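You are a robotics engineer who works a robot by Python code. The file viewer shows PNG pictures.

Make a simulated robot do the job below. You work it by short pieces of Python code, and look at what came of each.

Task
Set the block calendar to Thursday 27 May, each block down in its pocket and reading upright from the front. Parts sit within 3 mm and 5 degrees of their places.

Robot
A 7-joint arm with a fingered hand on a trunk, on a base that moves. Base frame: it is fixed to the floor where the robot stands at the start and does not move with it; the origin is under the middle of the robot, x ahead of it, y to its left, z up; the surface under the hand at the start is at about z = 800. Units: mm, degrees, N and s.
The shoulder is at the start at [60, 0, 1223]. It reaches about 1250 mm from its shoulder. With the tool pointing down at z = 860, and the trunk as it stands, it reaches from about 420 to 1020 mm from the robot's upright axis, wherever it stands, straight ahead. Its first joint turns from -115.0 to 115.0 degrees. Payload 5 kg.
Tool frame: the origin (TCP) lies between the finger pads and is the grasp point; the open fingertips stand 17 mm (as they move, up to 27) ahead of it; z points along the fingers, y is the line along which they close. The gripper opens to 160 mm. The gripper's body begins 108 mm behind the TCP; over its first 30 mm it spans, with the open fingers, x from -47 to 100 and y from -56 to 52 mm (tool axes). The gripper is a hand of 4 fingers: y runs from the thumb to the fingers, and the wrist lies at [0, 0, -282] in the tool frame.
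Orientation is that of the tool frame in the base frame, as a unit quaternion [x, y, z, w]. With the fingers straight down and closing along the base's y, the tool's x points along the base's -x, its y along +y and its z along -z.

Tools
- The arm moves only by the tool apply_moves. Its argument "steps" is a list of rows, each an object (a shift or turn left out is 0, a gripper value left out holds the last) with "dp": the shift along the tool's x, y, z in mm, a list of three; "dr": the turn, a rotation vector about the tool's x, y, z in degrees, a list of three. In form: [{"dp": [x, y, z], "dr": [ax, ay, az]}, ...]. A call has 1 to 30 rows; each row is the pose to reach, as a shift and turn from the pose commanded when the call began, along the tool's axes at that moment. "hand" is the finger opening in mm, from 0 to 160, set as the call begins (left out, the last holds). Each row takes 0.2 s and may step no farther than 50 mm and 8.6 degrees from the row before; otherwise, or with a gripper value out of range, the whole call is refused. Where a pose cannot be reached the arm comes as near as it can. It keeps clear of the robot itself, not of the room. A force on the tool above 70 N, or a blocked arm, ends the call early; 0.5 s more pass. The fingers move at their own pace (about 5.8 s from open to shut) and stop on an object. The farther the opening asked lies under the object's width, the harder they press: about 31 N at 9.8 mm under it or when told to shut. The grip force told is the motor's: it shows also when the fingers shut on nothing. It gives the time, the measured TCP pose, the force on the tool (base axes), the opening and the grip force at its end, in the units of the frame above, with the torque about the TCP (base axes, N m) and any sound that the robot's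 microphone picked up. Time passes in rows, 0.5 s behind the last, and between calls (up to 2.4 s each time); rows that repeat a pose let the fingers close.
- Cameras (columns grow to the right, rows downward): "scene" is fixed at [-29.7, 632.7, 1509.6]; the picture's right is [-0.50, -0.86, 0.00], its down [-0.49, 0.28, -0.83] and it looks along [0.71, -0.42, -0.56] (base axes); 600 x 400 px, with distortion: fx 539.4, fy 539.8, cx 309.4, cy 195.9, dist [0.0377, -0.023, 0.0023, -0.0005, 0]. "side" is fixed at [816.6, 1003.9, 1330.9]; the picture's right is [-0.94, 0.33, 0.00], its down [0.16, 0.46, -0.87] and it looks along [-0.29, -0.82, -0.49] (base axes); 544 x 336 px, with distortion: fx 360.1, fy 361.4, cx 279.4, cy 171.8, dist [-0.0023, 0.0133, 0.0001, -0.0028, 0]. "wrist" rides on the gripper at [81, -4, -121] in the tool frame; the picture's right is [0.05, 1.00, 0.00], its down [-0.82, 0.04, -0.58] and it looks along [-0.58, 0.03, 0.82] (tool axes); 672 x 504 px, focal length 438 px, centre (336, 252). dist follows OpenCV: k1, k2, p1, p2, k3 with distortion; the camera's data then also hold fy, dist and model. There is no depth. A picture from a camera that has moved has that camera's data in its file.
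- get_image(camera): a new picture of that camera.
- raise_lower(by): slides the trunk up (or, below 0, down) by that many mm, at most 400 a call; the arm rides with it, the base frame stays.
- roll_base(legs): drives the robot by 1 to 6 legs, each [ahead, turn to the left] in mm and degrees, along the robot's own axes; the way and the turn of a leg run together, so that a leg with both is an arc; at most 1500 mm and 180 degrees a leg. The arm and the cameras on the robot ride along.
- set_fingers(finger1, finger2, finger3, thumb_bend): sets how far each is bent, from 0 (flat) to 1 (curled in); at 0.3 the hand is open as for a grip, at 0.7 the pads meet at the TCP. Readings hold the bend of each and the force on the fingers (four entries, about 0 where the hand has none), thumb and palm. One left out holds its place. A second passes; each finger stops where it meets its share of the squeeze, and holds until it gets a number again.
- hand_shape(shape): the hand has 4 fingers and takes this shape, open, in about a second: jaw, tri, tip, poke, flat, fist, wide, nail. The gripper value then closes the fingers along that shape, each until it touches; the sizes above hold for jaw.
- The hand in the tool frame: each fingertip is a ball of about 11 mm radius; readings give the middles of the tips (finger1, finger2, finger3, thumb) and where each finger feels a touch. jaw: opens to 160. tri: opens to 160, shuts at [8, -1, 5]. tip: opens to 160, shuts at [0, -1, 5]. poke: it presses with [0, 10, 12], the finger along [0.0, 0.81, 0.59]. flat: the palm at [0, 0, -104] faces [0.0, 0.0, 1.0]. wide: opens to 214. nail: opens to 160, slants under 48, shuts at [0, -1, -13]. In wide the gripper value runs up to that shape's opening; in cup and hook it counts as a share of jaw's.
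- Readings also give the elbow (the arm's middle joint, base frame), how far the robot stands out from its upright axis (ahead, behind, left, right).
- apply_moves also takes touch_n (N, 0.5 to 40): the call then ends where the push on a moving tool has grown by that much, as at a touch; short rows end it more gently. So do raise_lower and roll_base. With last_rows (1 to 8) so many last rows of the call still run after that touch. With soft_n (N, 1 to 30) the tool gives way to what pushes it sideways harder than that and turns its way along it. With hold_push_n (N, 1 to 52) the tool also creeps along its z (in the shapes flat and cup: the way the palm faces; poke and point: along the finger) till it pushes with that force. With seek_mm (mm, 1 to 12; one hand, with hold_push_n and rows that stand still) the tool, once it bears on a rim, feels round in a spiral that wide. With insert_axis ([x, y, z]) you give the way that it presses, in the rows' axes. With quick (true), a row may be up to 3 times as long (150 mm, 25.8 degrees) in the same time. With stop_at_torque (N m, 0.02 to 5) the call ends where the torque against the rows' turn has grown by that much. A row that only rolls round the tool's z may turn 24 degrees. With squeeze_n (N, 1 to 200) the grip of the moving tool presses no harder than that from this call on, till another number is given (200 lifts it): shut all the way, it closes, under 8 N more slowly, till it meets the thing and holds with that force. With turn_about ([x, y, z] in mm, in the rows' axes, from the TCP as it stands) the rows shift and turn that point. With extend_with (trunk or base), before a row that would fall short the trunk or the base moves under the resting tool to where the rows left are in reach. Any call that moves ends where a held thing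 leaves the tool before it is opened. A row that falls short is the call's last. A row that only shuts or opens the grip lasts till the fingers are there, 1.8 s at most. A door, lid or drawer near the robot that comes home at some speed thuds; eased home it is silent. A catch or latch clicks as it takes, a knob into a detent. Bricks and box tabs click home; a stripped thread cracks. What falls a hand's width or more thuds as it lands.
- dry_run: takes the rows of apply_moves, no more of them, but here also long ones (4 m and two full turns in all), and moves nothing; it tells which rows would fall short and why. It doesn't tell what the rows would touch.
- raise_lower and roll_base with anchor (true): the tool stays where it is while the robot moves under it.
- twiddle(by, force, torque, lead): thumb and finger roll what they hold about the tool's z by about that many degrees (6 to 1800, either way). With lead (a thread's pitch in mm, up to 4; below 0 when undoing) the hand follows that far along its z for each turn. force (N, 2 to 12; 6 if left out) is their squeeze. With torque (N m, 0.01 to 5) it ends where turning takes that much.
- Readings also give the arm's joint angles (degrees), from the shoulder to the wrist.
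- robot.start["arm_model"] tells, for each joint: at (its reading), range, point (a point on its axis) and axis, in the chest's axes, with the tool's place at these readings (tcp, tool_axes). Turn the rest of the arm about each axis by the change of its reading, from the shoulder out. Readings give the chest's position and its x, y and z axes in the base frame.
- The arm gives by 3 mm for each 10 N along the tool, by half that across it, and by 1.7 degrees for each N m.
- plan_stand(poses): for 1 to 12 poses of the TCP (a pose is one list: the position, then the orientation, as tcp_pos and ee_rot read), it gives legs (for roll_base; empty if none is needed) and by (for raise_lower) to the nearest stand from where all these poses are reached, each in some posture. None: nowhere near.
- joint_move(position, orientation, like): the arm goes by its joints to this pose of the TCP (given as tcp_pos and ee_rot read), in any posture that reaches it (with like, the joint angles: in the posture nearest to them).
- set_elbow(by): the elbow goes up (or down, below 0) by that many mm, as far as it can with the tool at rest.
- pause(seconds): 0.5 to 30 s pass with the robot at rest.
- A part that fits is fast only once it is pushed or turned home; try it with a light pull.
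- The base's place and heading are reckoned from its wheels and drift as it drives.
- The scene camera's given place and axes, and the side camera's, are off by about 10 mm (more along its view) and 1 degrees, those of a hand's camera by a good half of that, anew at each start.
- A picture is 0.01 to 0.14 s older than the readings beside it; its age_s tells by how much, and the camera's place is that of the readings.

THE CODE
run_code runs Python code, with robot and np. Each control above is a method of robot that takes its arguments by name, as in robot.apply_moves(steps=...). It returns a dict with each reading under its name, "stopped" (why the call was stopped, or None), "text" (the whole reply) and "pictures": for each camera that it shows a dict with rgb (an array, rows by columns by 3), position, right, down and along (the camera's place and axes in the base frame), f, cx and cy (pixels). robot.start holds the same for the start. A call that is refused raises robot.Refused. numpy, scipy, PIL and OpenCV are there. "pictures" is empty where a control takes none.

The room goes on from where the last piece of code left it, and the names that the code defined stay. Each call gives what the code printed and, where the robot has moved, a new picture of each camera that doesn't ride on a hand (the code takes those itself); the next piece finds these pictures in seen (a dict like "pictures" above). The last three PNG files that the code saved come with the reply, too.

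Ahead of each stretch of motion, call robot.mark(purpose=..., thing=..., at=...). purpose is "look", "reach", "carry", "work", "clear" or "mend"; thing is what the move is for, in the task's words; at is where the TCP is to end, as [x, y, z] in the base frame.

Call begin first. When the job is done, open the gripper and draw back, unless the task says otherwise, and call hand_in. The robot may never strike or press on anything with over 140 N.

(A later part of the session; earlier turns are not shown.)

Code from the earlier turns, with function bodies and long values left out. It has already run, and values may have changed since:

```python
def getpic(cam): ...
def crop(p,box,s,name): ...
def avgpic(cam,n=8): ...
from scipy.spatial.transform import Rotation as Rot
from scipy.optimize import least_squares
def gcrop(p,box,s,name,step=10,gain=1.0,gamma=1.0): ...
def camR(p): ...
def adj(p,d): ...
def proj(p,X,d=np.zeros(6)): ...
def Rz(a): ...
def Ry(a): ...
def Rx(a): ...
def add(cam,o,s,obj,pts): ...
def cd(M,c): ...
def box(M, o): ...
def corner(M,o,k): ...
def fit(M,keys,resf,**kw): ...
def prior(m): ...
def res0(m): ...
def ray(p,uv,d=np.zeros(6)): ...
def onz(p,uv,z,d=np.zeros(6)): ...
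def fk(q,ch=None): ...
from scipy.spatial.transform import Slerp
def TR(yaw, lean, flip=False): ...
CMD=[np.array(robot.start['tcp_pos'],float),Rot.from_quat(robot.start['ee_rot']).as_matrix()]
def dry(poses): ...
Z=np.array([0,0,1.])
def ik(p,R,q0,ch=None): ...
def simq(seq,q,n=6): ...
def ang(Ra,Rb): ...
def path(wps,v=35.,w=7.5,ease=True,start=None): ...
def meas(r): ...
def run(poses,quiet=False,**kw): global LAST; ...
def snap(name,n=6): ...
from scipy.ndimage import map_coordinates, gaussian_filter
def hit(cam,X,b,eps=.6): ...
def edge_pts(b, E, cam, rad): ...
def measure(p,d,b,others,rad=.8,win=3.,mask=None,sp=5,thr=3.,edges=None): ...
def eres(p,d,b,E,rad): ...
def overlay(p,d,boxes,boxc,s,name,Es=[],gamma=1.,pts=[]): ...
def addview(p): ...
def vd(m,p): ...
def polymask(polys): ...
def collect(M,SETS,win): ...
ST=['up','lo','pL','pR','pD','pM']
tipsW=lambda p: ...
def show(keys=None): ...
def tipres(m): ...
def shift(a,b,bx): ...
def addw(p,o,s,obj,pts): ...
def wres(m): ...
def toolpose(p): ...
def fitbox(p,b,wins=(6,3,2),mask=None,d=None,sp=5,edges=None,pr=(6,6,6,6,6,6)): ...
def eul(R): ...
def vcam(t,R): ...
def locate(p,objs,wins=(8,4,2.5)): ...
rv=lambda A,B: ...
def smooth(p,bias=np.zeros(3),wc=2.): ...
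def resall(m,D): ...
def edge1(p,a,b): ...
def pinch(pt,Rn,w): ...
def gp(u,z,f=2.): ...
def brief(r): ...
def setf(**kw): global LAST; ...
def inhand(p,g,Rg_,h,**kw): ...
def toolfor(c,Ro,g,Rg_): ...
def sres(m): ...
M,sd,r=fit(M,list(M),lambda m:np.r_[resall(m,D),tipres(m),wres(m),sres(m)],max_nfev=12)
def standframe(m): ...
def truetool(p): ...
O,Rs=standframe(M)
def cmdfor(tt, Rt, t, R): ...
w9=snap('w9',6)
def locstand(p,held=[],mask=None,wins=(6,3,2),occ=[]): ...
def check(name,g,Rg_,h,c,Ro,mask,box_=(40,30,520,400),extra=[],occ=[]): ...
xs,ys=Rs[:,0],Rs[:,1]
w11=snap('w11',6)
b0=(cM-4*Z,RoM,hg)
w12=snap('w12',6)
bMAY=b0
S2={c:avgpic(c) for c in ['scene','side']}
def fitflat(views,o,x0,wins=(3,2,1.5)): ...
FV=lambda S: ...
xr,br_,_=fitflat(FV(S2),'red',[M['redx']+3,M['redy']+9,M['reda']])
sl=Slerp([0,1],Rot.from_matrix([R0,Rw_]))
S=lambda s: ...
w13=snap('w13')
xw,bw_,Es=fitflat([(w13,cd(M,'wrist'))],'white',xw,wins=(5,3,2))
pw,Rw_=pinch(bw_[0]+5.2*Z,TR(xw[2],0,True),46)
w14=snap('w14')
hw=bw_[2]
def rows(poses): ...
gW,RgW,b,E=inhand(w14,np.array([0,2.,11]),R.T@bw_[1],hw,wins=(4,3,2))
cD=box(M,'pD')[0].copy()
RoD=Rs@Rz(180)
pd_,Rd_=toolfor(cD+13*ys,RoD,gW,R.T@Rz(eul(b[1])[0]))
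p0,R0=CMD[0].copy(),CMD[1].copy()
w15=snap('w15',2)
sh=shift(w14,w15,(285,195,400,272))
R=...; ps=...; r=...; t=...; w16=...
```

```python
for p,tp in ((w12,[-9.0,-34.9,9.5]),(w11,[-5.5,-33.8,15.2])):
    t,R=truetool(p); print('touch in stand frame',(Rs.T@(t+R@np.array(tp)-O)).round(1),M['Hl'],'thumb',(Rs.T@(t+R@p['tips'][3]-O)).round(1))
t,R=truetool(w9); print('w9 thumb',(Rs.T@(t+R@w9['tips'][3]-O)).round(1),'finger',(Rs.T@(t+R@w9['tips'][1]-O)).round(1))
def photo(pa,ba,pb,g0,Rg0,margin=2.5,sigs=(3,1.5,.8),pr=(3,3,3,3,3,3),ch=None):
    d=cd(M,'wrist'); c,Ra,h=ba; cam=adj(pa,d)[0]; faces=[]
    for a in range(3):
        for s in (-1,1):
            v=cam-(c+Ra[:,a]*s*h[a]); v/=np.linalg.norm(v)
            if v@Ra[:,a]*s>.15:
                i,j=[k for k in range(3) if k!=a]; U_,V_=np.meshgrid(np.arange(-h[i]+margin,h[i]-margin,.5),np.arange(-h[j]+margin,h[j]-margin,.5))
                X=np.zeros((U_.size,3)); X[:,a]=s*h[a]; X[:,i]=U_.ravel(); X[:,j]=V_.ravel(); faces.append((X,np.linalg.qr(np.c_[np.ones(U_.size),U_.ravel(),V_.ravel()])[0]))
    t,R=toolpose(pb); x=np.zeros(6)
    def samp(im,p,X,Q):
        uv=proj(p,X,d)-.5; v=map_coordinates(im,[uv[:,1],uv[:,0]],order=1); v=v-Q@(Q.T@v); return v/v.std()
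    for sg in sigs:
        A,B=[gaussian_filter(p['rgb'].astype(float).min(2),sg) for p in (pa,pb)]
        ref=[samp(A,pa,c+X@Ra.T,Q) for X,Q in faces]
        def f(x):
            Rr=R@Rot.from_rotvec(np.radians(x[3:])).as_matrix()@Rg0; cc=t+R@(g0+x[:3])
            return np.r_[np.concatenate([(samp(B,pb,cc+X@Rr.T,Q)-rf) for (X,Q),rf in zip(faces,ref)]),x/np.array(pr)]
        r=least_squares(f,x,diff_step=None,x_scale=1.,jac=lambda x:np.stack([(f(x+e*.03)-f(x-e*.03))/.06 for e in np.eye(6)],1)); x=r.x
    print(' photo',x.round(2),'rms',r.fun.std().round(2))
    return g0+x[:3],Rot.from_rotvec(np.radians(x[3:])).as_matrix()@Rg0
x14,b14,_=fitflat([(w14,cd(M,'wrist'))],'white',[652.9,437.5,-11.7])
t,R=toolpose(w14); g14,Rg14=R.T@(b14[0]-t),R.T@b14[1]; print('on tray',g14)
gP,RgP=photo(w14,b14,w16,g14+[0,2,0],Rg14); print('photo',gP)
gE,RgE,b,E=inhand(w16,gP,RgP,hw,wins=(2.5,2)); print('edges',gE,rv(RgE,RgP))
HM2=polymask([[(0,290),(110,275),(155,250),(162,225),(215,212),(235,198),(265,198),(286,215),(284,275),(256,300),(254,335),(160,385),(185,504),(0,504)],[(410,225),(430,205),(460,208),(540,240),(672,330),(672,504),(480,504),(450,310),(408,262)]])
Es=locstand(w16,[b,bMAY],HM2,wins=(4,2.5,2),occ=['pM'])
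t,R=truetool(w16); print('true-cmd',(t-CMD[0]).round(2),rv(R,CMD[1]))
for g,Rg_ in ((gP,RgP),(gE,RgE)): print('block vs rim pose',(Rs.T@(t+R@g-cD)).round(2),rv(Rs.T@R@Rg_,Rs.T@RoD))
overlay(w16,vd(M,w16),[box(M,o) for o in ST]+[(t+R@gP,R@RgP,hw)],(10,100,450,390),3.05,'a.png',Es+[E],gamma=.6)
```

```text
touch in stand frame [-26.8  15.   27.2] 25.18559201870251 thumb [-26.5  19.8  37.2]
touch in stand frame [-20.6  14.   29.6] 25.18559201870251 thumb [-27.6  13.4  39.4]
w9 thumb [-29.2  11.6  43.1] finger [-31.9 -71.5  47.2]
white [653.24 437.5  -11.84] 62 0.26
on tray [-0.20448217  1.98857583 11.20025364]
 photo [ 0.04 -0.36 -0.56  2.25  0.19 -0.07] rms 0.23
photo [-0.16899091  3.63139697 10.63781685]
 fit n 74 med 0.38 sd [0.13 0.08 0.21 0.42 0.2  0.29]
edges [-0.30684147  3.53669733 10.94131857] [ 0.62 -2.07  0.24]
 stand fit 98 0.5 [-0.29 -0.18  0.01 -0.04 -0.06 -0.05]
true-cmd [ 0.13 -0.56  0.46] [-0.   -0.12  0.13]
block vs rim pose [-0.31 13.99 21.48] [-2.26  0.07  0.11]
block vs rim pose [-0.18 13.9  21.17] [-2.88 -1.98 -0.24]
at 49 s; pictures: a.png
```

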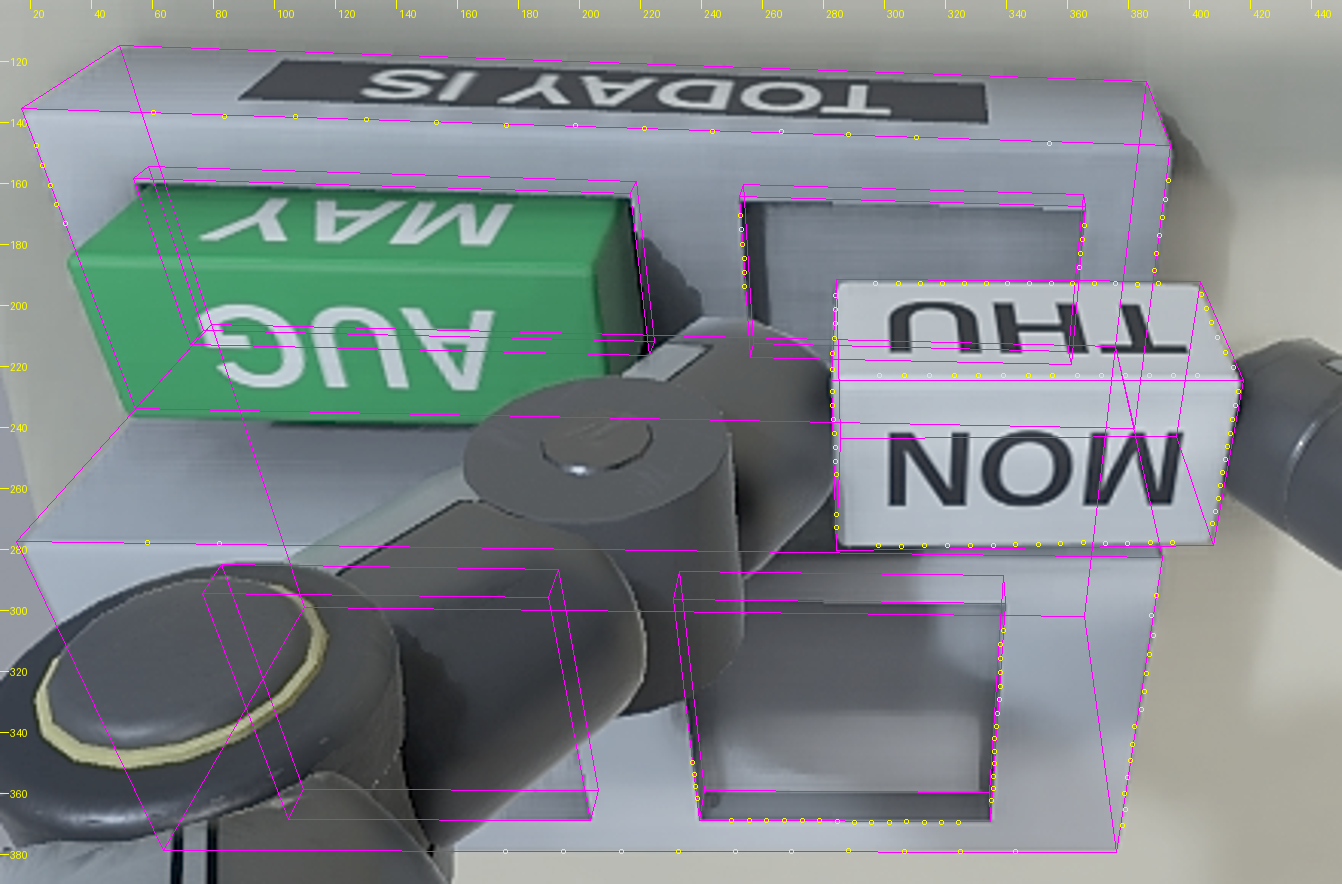

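```python
gW,RgW=gP,RgP
piv=box(M,'pD')[0]+ys*M['pdl']/2; piv[2]=M['z0']+M['Hl']
def tilted(shift,a): Q=Rs@Rx(a)@Rs.T; return piv+Q@(cD+shift*ys-piv),Q@RoD
cT,RT=tilted(14,3.3)
pd_,Rd_=cmdfor(*toolfor(cT+.1*xs,RT,gW,RgW),t,R)
robot.mark(purpose='carry',thing='weekday bar (THU)',at=pd_.round(1).tolist())
r=run(path([(pd_+8*Z,Rd_),(pd_+3*Z,Rd_)],v=10,w=4),quiet=True); brief(r)
def locstand(p,held=[],mask=None,wins=(6,3,2),occ=[]):
    x=np.zeros(6); d0=cd(M,'wrist'); top=lambda a,s,v:a<2 and s[2]>0
    sel={'up':top,'lo':lambda a,s,v:a<2 and s[2]>0 and not(a==1 and s[0]>0)}
    for k in ('pL','pR','pD','pM'):
        sel[k]=top if k not in occ else (lambda a,s,v:a==1 and s[2]>0 and s[0]<0)
    for w in wins:
        Es=[(o,measure(p,d0+x,box(M,o),held,0.,w,mask,thr=2.,edges=e)) for o,e in sel.items()]
        f=lambda x:np.r_[np.concatenate([eres(p,d0+x,box(M,o),E,0.)/1. for o,E in Es if len(E)]),x/[.6,.6,.6,.06,.06,.06]]
        r=least_squares(f,x,loss='cauchy',f_scale=max(1.4,w/2)); x=r.x
    print(' stand fit',len(r.fun),np.median(abs(r.fun)).round(2),x.round(2))
    for i in range(6): M[p['name']+str(i)]=x[i]
    return [E for o,E in Es]
def check(name,ref,g,Rg_,c,Ro,mask,box_,extra=[],occ=[]):
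    p=snap(name,6); smooth(p); addview(p); h=ref[1][2]
    g,Rg_=photo(*ref,p,g,Rg_); t,R=toolpose(p)
    Es=locstand(p,[(t+R@g,R@Rg_,h)]+extra,mask,wins=(4,2.5,2),occ=occ)
    t,R=truetool(p); print('in hand',g.round(2),'true-cmd',(t-CMD[0]).round(2),rv(R,CMD[1]))
    print('block vs target',(Rs.T@(t+R@g-c)).round(2),rv(Rs.T@R@Rg_,Rs.T@Ro))
    overlay(p,vd(M,p),[box(M,o) for o in ST]+[(t+R@g,R@Rg_,h)]+extra,box_,1340/(box_[2]-box_[0]),'a.png',Es,gamma=.6)
    gcrop(p,box_,1340/(box_[2]-box_[0]),'b.png',gamma=.6,step=20)
    return p,g,Rg_,t,R
w17,gW,RgW,t,R=check('w17',(w14,b14),gW,RgW,cT,RT,HM2,(130,120,470,330),[bMAY],['pM'])
```

```text
rows 4 stopped None err [ 1.6 -0.8  0.5] [-0.23 -0.12  0.11]
{'time_s': 50.2, 'stopped': None, 'wrist_force': [0.7, 0.2, -0.5], 'grip_width': 145.1, 'finger_force': 3.0, 'shape': 'fingers', 'bend': [0.0, 0.57, 0.0, 0.61], 'finger forces': [0.1, 3.4, 0.0, 0.1, 3.4, 0.0], 'fingertips': [[30.3, 126.8, -17.0], [-0.1, 35.3, 8.5], [-30.0, 129.8, -19.5], [-0.5, -29.1, 2.7]], 'touch': [None, [0.5, 27.0, 7.9], None, [-0.4, -18.8, 3.7]], 'heard': None}
 photo [ 0.01 -0.   -0.01  0.04  0.03  0.03] rms 0.22
 stand fit 141 0.25 [-0.25 -0.55 -0.98 -0.   -0.02 -0.04]
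in hand [-0.16  3.63 10.63] true-cmd [-0.36 -0.65  0.85] [-0.08  0.02  0.2 ]
block vs target [-0.44 -0.07  3.39] [-0.11  0.19  0.06]
at 50 s; pictures: scene, side, a.png, b.png
```

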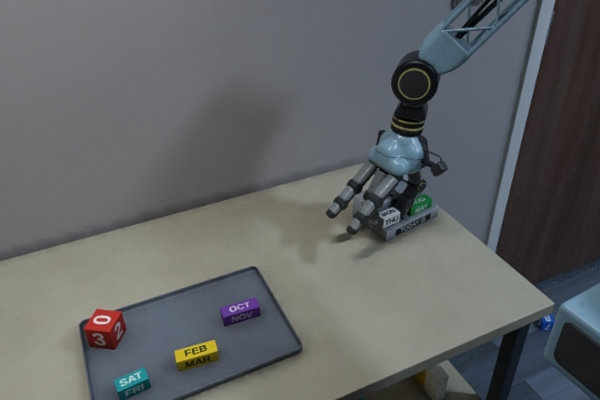

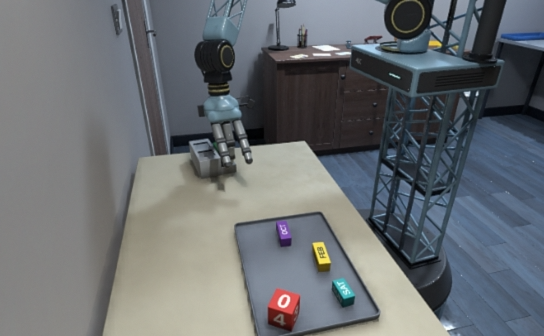

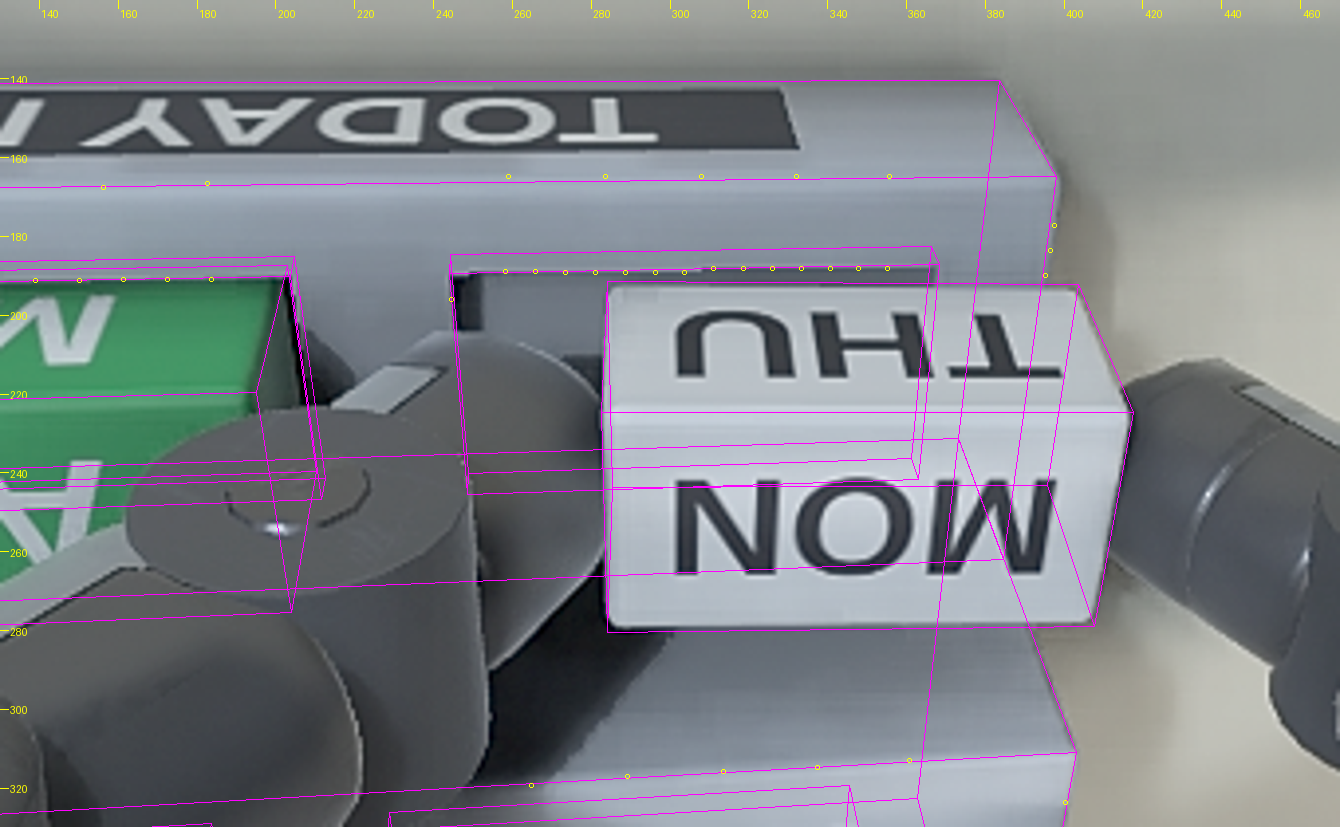

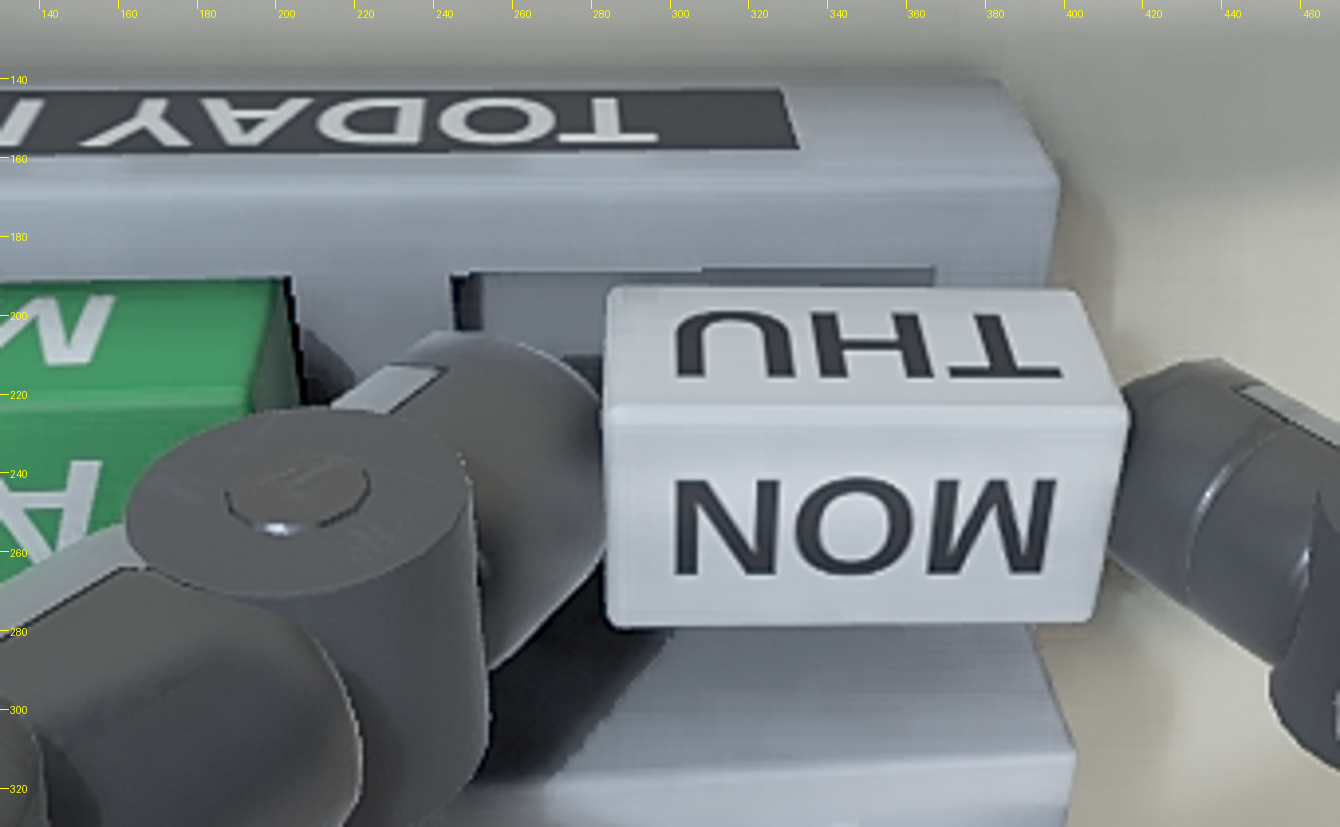

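```python
p0,R0=CMD[0]+.35*xs,CMD[1].copy()
r=run([(p0-1.2*Z,R0),(p0-3.3*Z,R0)],quiet=True); brief(r)
w18,gW,RgW,t,R=check('w18',(w14,b14),gW,RgW,cT,RT,HM2,(130,120,470,330),[bMAY],['pM','pD'])
```

```text
rows 2 stopped None err [-0.  -1.4  2.5] [-0.11 -0.11  0.11]
{'time_s': 51.1, 'stopped': None, 'wrist_force': [0.1, -0.7, 0.3], 'grip_width': 145.0, 'finger_force': 3.9, 'shape': 'fingers', 'bend': [0.0, 0.57, 0.0, 0.61], 'finger forces': [0.1, 3.6, 0.0, 0.1, 4.0, 0.1], 'fingertips': [[30.3, 126.8, -17.0], [-0.1, 35.3, 8.5], [-30.0, 129.8, -19.5], [-0.5, -29.1, 2.7]], 'touch': [None, [0.1, 27.5, 7.4], None, [-0.1, -20.0, 3.9]], 'heard': None}
 photo [ 0.01  0.07 -0.63 -0.98 -0.01 -0.03] rms 0.23
 stand fit 139 0.3 [ 0.05 -0.2  -1.   -0.01 -0.   -0.04]
in hand [-0.15  3.7   9.99] true-cmd [-0.21 -0.69  1.35] [-0.13  0.01  0.19]
block vs target [ 0.05 -0.14  1.22] [0.82 0.17 0.07]
at 51 s; pictures: scene, side, a.png, b.png
```

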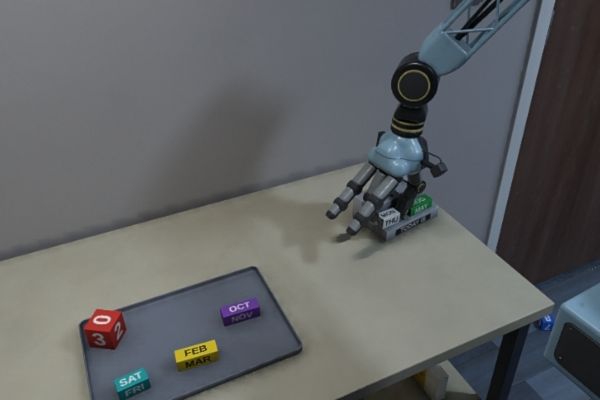

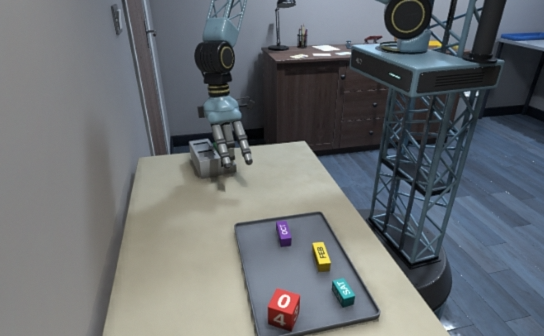

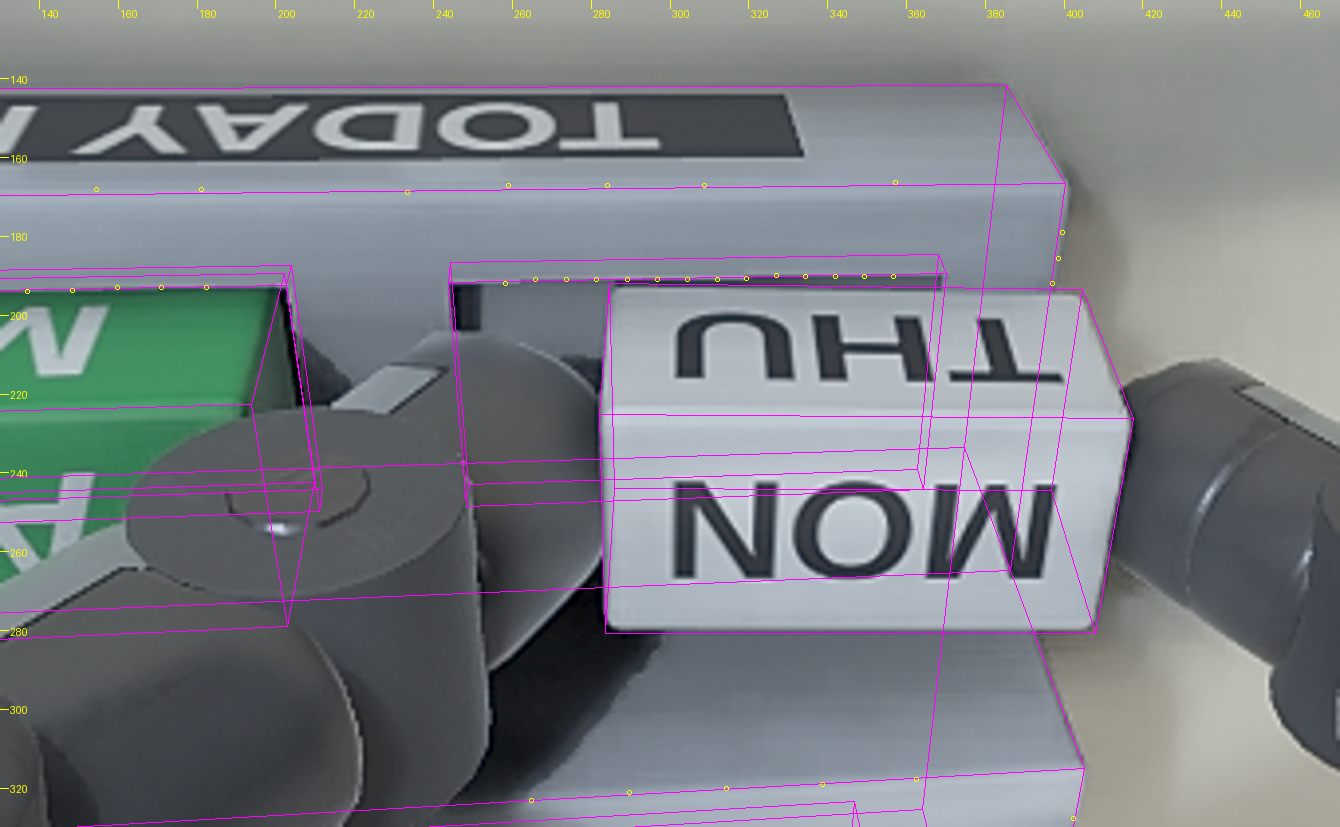

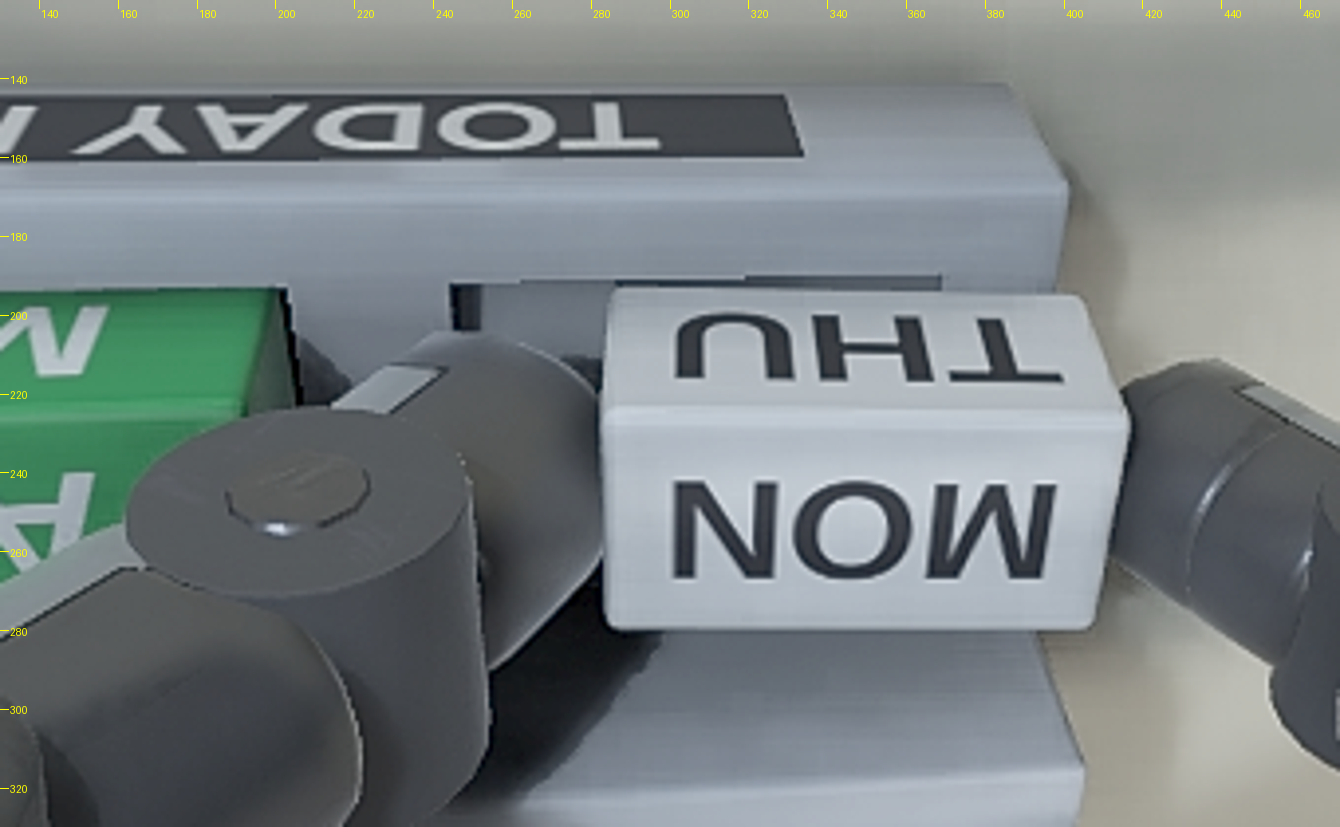

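```python
r=setf(finger2=.51,thumb_bend=.59)
c7,R7=tilted(14,7.2)
w19,g19,Rg19,t,R=check('w19',(w14,b14),R.T@(c7+1.0*Z-t),R.T@R7,c7,R7,HM2,(130,120,470,330),[bMAY],['pM','pD'])
for i in (1,3): print((Rs.T@(t+R@w19['tips'][i]-O)-[0,0,M['Hl']]).round(1))
```

```text
{'time_s': 52.3, 'stopped': None, 'wrist_force': [0.3, 6.0, 2.9], 'grip_width': 148.7, 'finger_force': 2.9, 'shape': 'fingers', 'bend': [0.0, 0.52, 0.0, 0.59], 'finger forces': [0.0, 0.0, 0.1, 0.1, 6.3, 0.0], 'fingertips': [[30.3, 126.8, -17.0], [0.1, 44.6, 8.4], [-30.0, 129.8, -19.5], [-0.5, -32.5, 3.7]], 'touch': [None, None, None, [1.1, -43.1, 7.3]], 'heard': None}
 photo [-0.12 -1.09 -0.55  1.8   0.17 -0.02] rms 0.23
 stand fit 134 0.24 [ 1.   -0.02 -0.76 -0.01  0.01 -0.15]
in hand [-0.23  1.89 10.3 ] true-cmd [-0.45  2.2   1.78] [-0.04 -0.11  0.4 ]
block vs target [0.14 1.76 1.84] [-1.72  0.05  0.25]
[-24.1  96.4  19.9]
[-23.3  19.4  14.3]
at 52 s; pictures: scene, side, a.png, b.png
```

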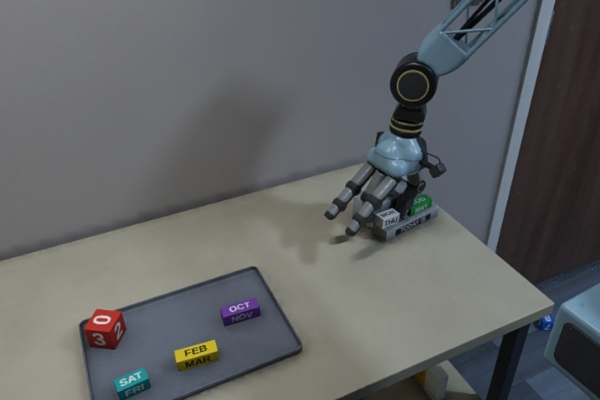

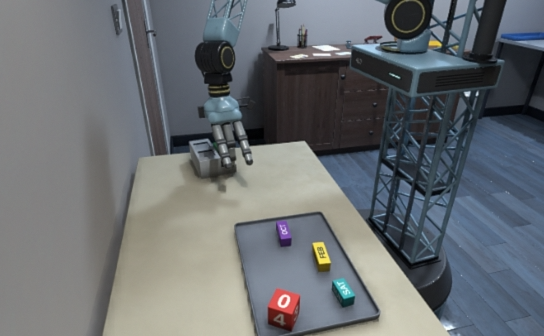

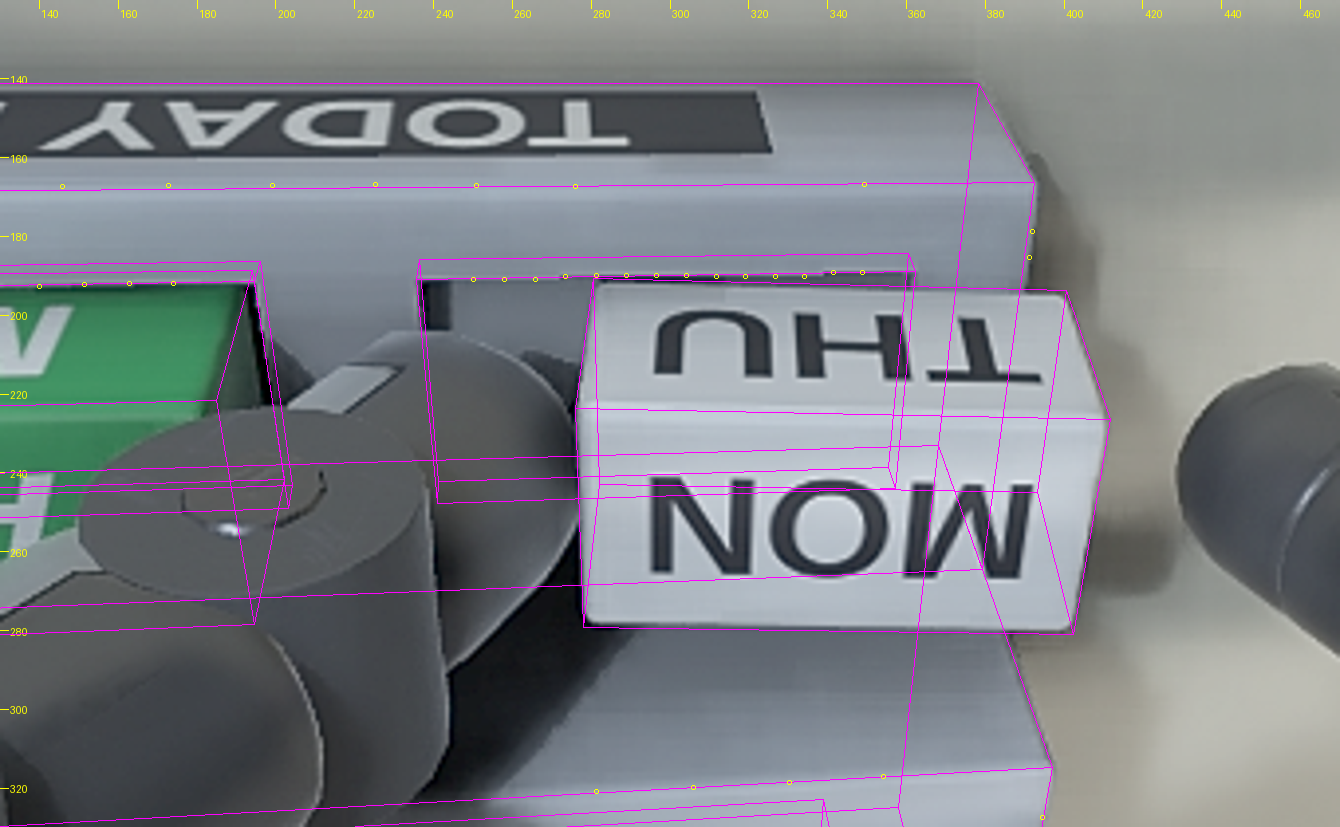

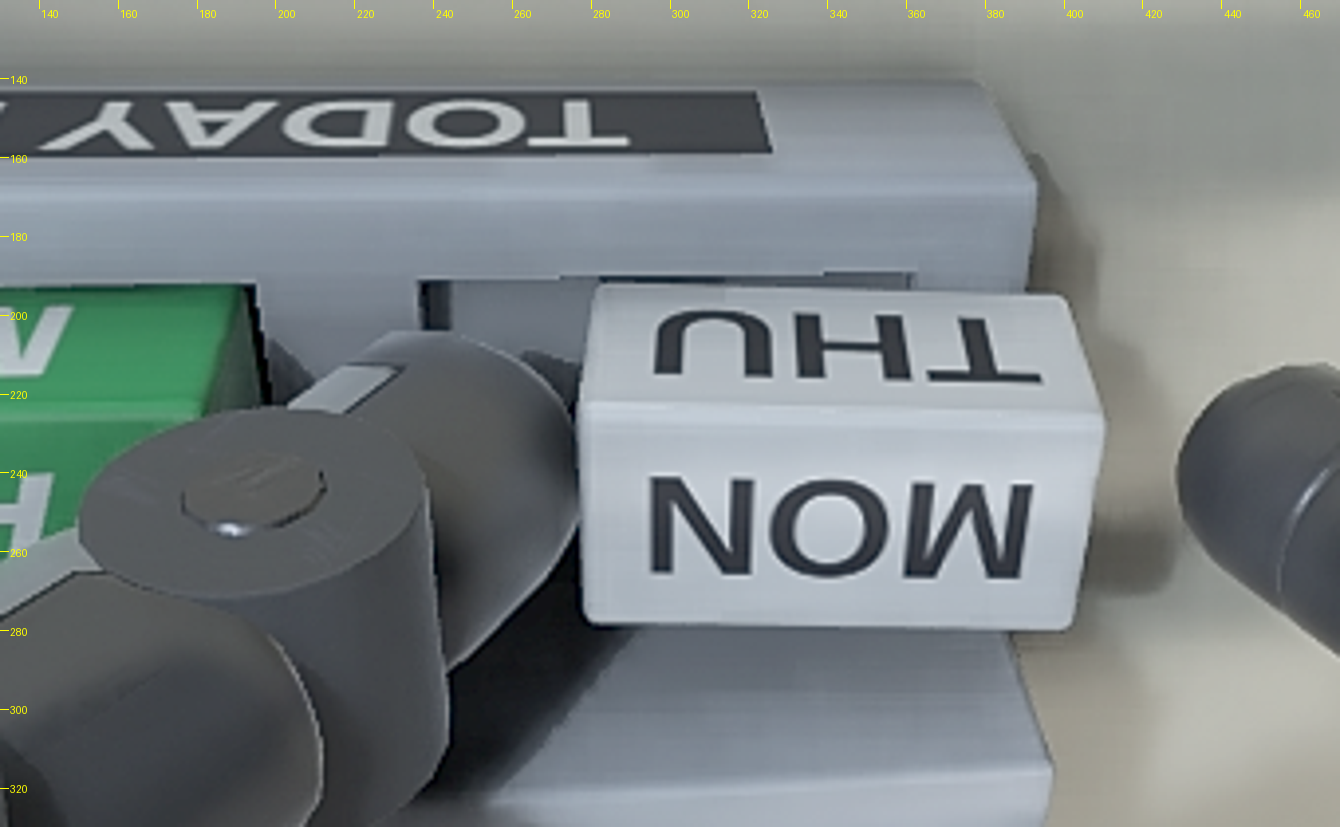

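```python
F=np.array([0,44.6,8.2]); p0,R0=CMD[0].copy(),CMD[1].copy()
bias=np.array([-.25,-.4,.9])   # seen minus commanded, unloaded
def fpose(y,z,roll,x=None):
    Rr=Rs@Rx(roll)@Rs.T@R0; return O+Rs@np.array([M['pbx'] if x is None else x,y,M['Hl']+z])-Rr@F-bias,Rr
f0=Rs.T@(p0+bias+R0@F-O)-[0,0,M['Hl']]; print(f0)
ps=[fpose(f0[1]+2.5,f0[2]+.8,0),fpose(f0[1]+1.8,f0[2]+2,-3),fpose(f0[1]+1.5,f0[2]+2,-9),fpose(f0[1]+.5,17.5,-16),fpose(f0[1]-1.5,15,-20),fpose(88,14.6,-20),fpose(83,14.6,-20),fpose(78,14.5,-20),fpose(74.5,14.4,-20),fpose(72.3,14.2,-20)]
for p,R_ in ps: print((Rs.T@(p+bias+R_@np.array([0,-33,3.7])-O)-[0,0,M['Hl']]).round(1),(p+R_@np.array([30,127,-17]))[2].round())
dry(ps)
robot.mark(purpose='work',thing='weekday bar (THU)',at=ps[-1][0].round(1).tolist())
r=run(ps,quiet=True); brief(r)
bTHU=(cD-4*Z,RoD,hw)
w20=snap('w20',6); smooth(w20); addview(w20)
Es=locstand(w20,[bTHU,bMAY],HM2,wins=(5,2.5,2),occ=['pM','pD'])
overlay(w20,vd(M,w20),[box(M,o) for o in ST]+[bTHU,bMAY],(90,100,510,360),3.2,'a.png',gamma=.6); gcrop(w20,(90,100,510,360),3.2,'b.png',gamma=.6,step=20)
```

```text
[-23.75038238  93.76293562  19.29321732]
[-24.2  18.8  14.2] 884.0
[-24.2  17.9  19.4] 881.0
[-24.2  17.8  27.5] 872.0
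[-24.2  18.1  33.2] 858.0
[-24.2  17.4  35.9] 849.0
[-24.2  13.1  35.5] 849.0
[-24.2   8.1  35.5] 849.0
[-24.2   3.1  35.4] 849.0
[-24.2  -0.4  35.3] 849.0
[-24.2  -2.6  35.1] 849.0
every row is in reach
fingertips at the last pose, as now bent (base frame): [[616.0, 151.0, 849.0], [653.0, 68.0, 841.0], [675.0, 159.0, 851.0], [659.0, -6.0, 864.0]]
rows 10 stopped None err [ 0.8 -0.3  0.5] [ 0.12  0.14 -0.08]
{'time_s': 54.6, 'stopped': None, 'wrist_force': [-1.2, 0.8, 0.2], 'grip_width': 150.3, 'finger_force': 0.1, 'shape': 'fingers', 'bend': [0.0, 0.51, 0.0, 0.59], 'finger forces': [0.1, 0.0, 0.1, 0.0, 0.0, 0.0], 'fingertips': [[30.3, 126.8, -17.0], [-0.4, 49.1, 7.3], [-30.0, 129.8, -19.5], [-0.3, -35.0, 4.9]], 'touch': None, 'heard': None}
 stand fit 158 0.37 [-0.61 -0.35 -0.74 -0.03 -0.02 -0.05]
at 55 s; pictures: scene, side, a.png, b.png
```

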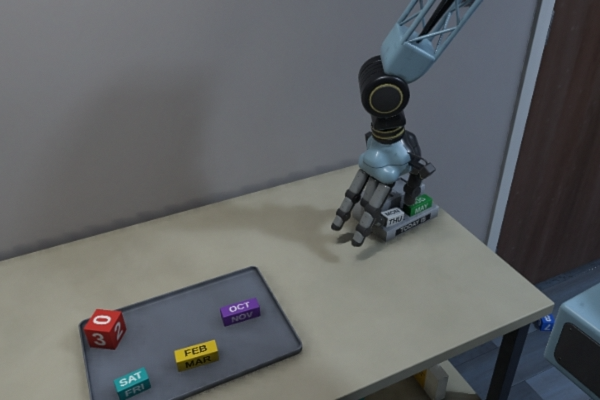

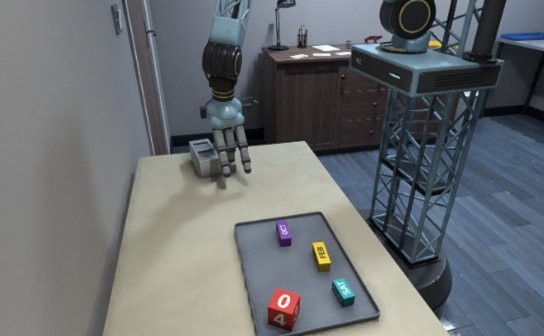

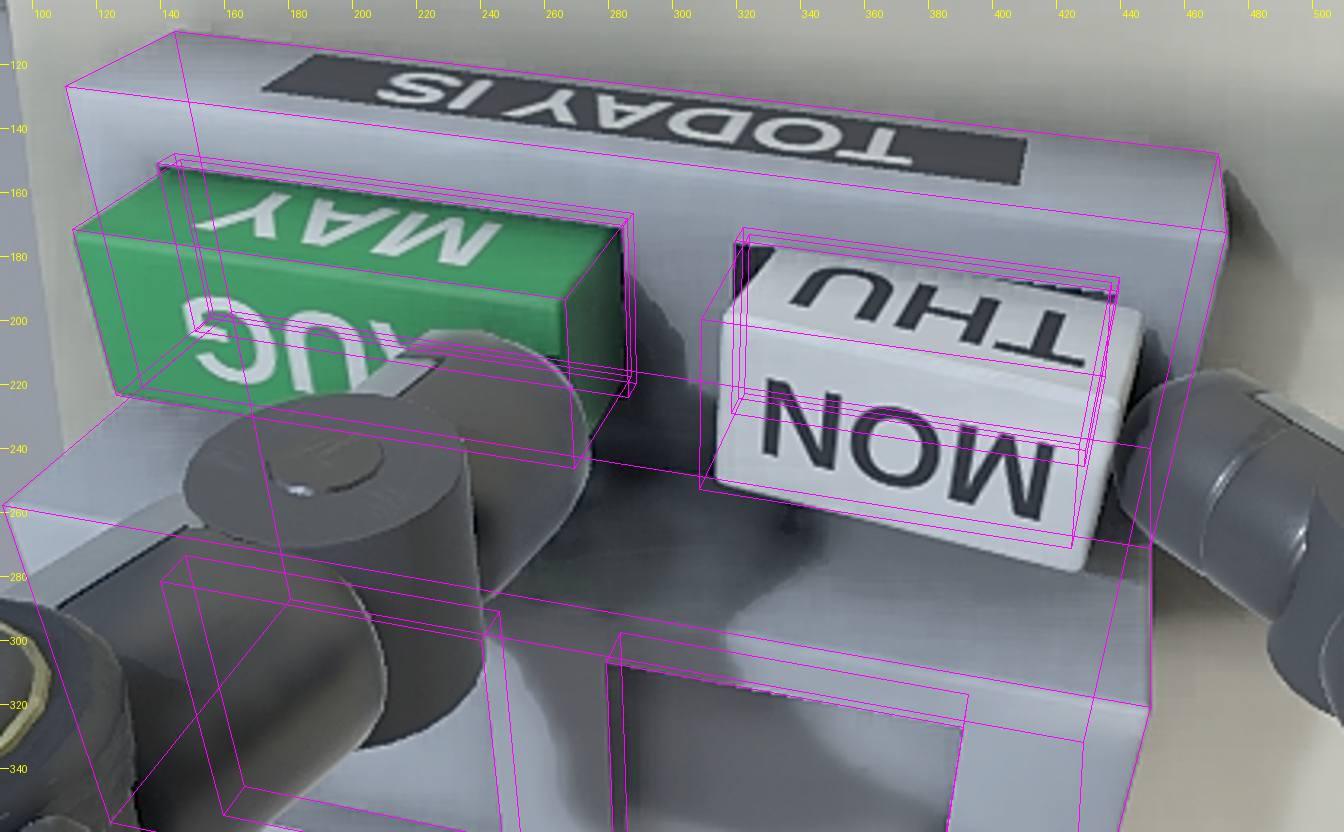

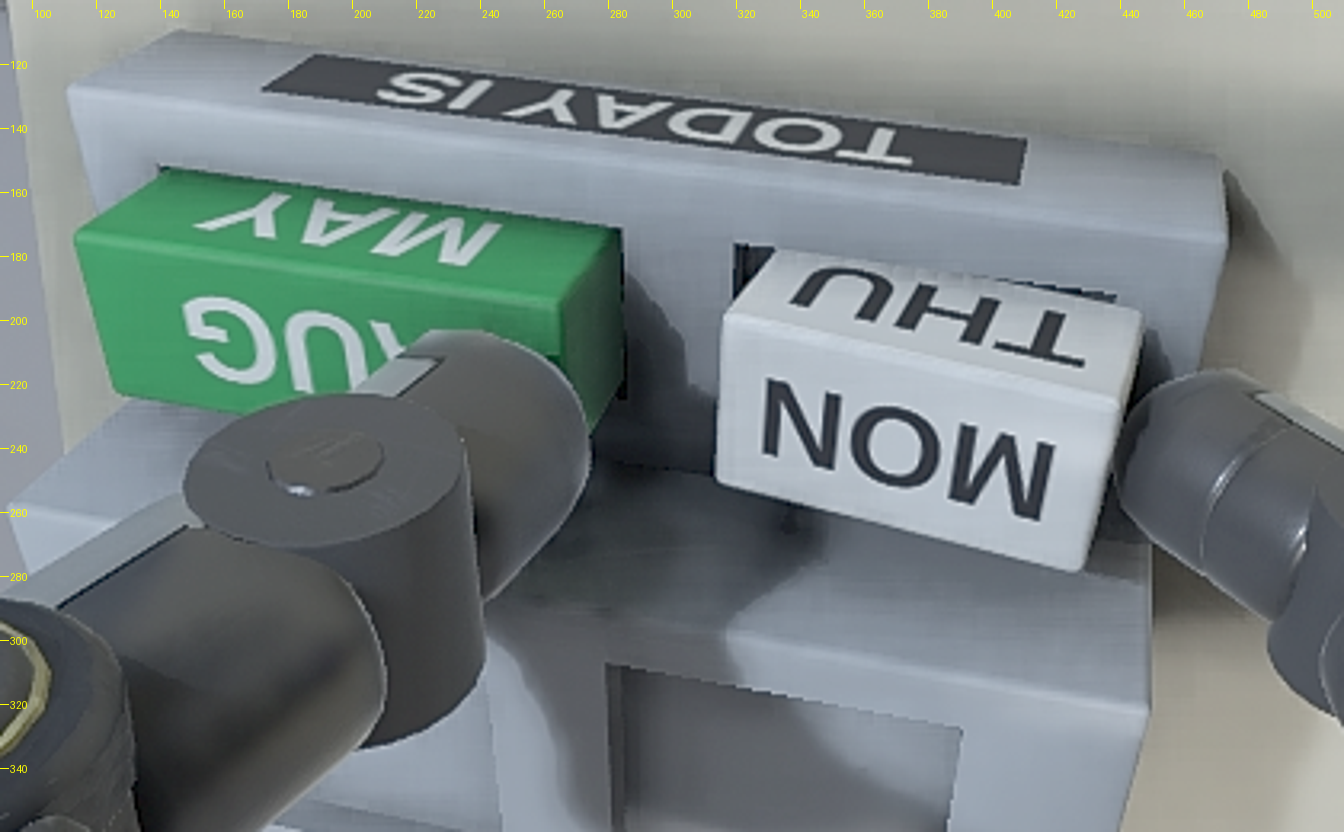

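```python
t,R=truetool(w20); c5,R5=tilted(4,5.3)
g,Rg_=photo(w14,b14,w20,R.T@(c5+Z-t),R.T@R5)
c,Ro=t+R@g,R@Rg_
oe=Rs.T@(c+Ro@(hw*[0,-1,-1])-piv); print('outer bottom edge vs rim edge',oe,rv(Rs.T@Ro,Rs.T@RoD))
push=float(np.clip(oe[1]+1.4,3,5.5)); print(push)
p0,R0=CMD[0].copy(),CMD[1].copy()
robot.mark(purpose='work',thing='weekday bar (THU)',at=(p0-push*ys).round(1).tolist())
r=run([(p0-.6*push*ys,R0),(p0-push*ys,R0)],quiet=True); brief(r)
w21=snap('w21',6); smooth(w21); addview(w21)
Es=locstand(w21,[bTHU,bMAY],HM2,wins=(5,2.5,2),occ=['pM','pD'])
overlay(w21,vd(M,w21),[box(M,o) for o in ST]+[bTHU,bMAY],(90,100,510,360),3.2,'a.png',gamma=.6); gcrop(w21,(90,100,510,360),3.2,'b.png',gamma=.6,step=20)
t,R=truetool(w21); g,Rg_=photo(w14,b14,w21,R.T@(bTHU[0]+Z-t),R.T@RoD); print((Rs.T@(t+R@g-bTHU[0])).round(2),rv(Rs.T@R@Rg_,Rs.T@RoD))
```

```text
photo [ 0.45  0.08  0.46 -1.2   0.38  1.26] rms 0.22
outer bottom edge vs rim edge [0.08307886 3.30529854 1.32351317] [ 6.49  0.03 -1.32]
4.705298540222197
rows 2 stopped None err [ 0.8 -0.7  0.3] [ 0.12  0.14 -0.08]
{'time_s': 55.3, 'stopped': None, 'wrist_force': [-0.3, -0.3, 0.2], 'grip_width': 150.3, 'finger_force': 0.4, 'shape': 'fingers', 'bend': [0.0, 0.51, 0.0, 0.59], 'finger forces': [0.0, 0.4, 0.0, 0.0, 0.1, 0.0], 'fingertips': [[30.3, 126.8, -17.0], [-0.4, 49.1, 7.3], [-30.0, 129.8, -19.5], [-0.3, -35.0, 4.9]], 'touch': [None, [0.0, 39.2, 8.9], None, None], 'heard': None}
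 stand fit 156 0.25 [ 0.36 -0.24 -0.54 -0.01  0.   -0.05]
 photo [ 0.48 -0.73  1.03  0.01 -0.14  0.06] rms 0.23
[-0.49 -0.93  0.15] [-0.01 -0.15 -0.03]
at 55 s; pictures: scene, side, a.png, b.png
```

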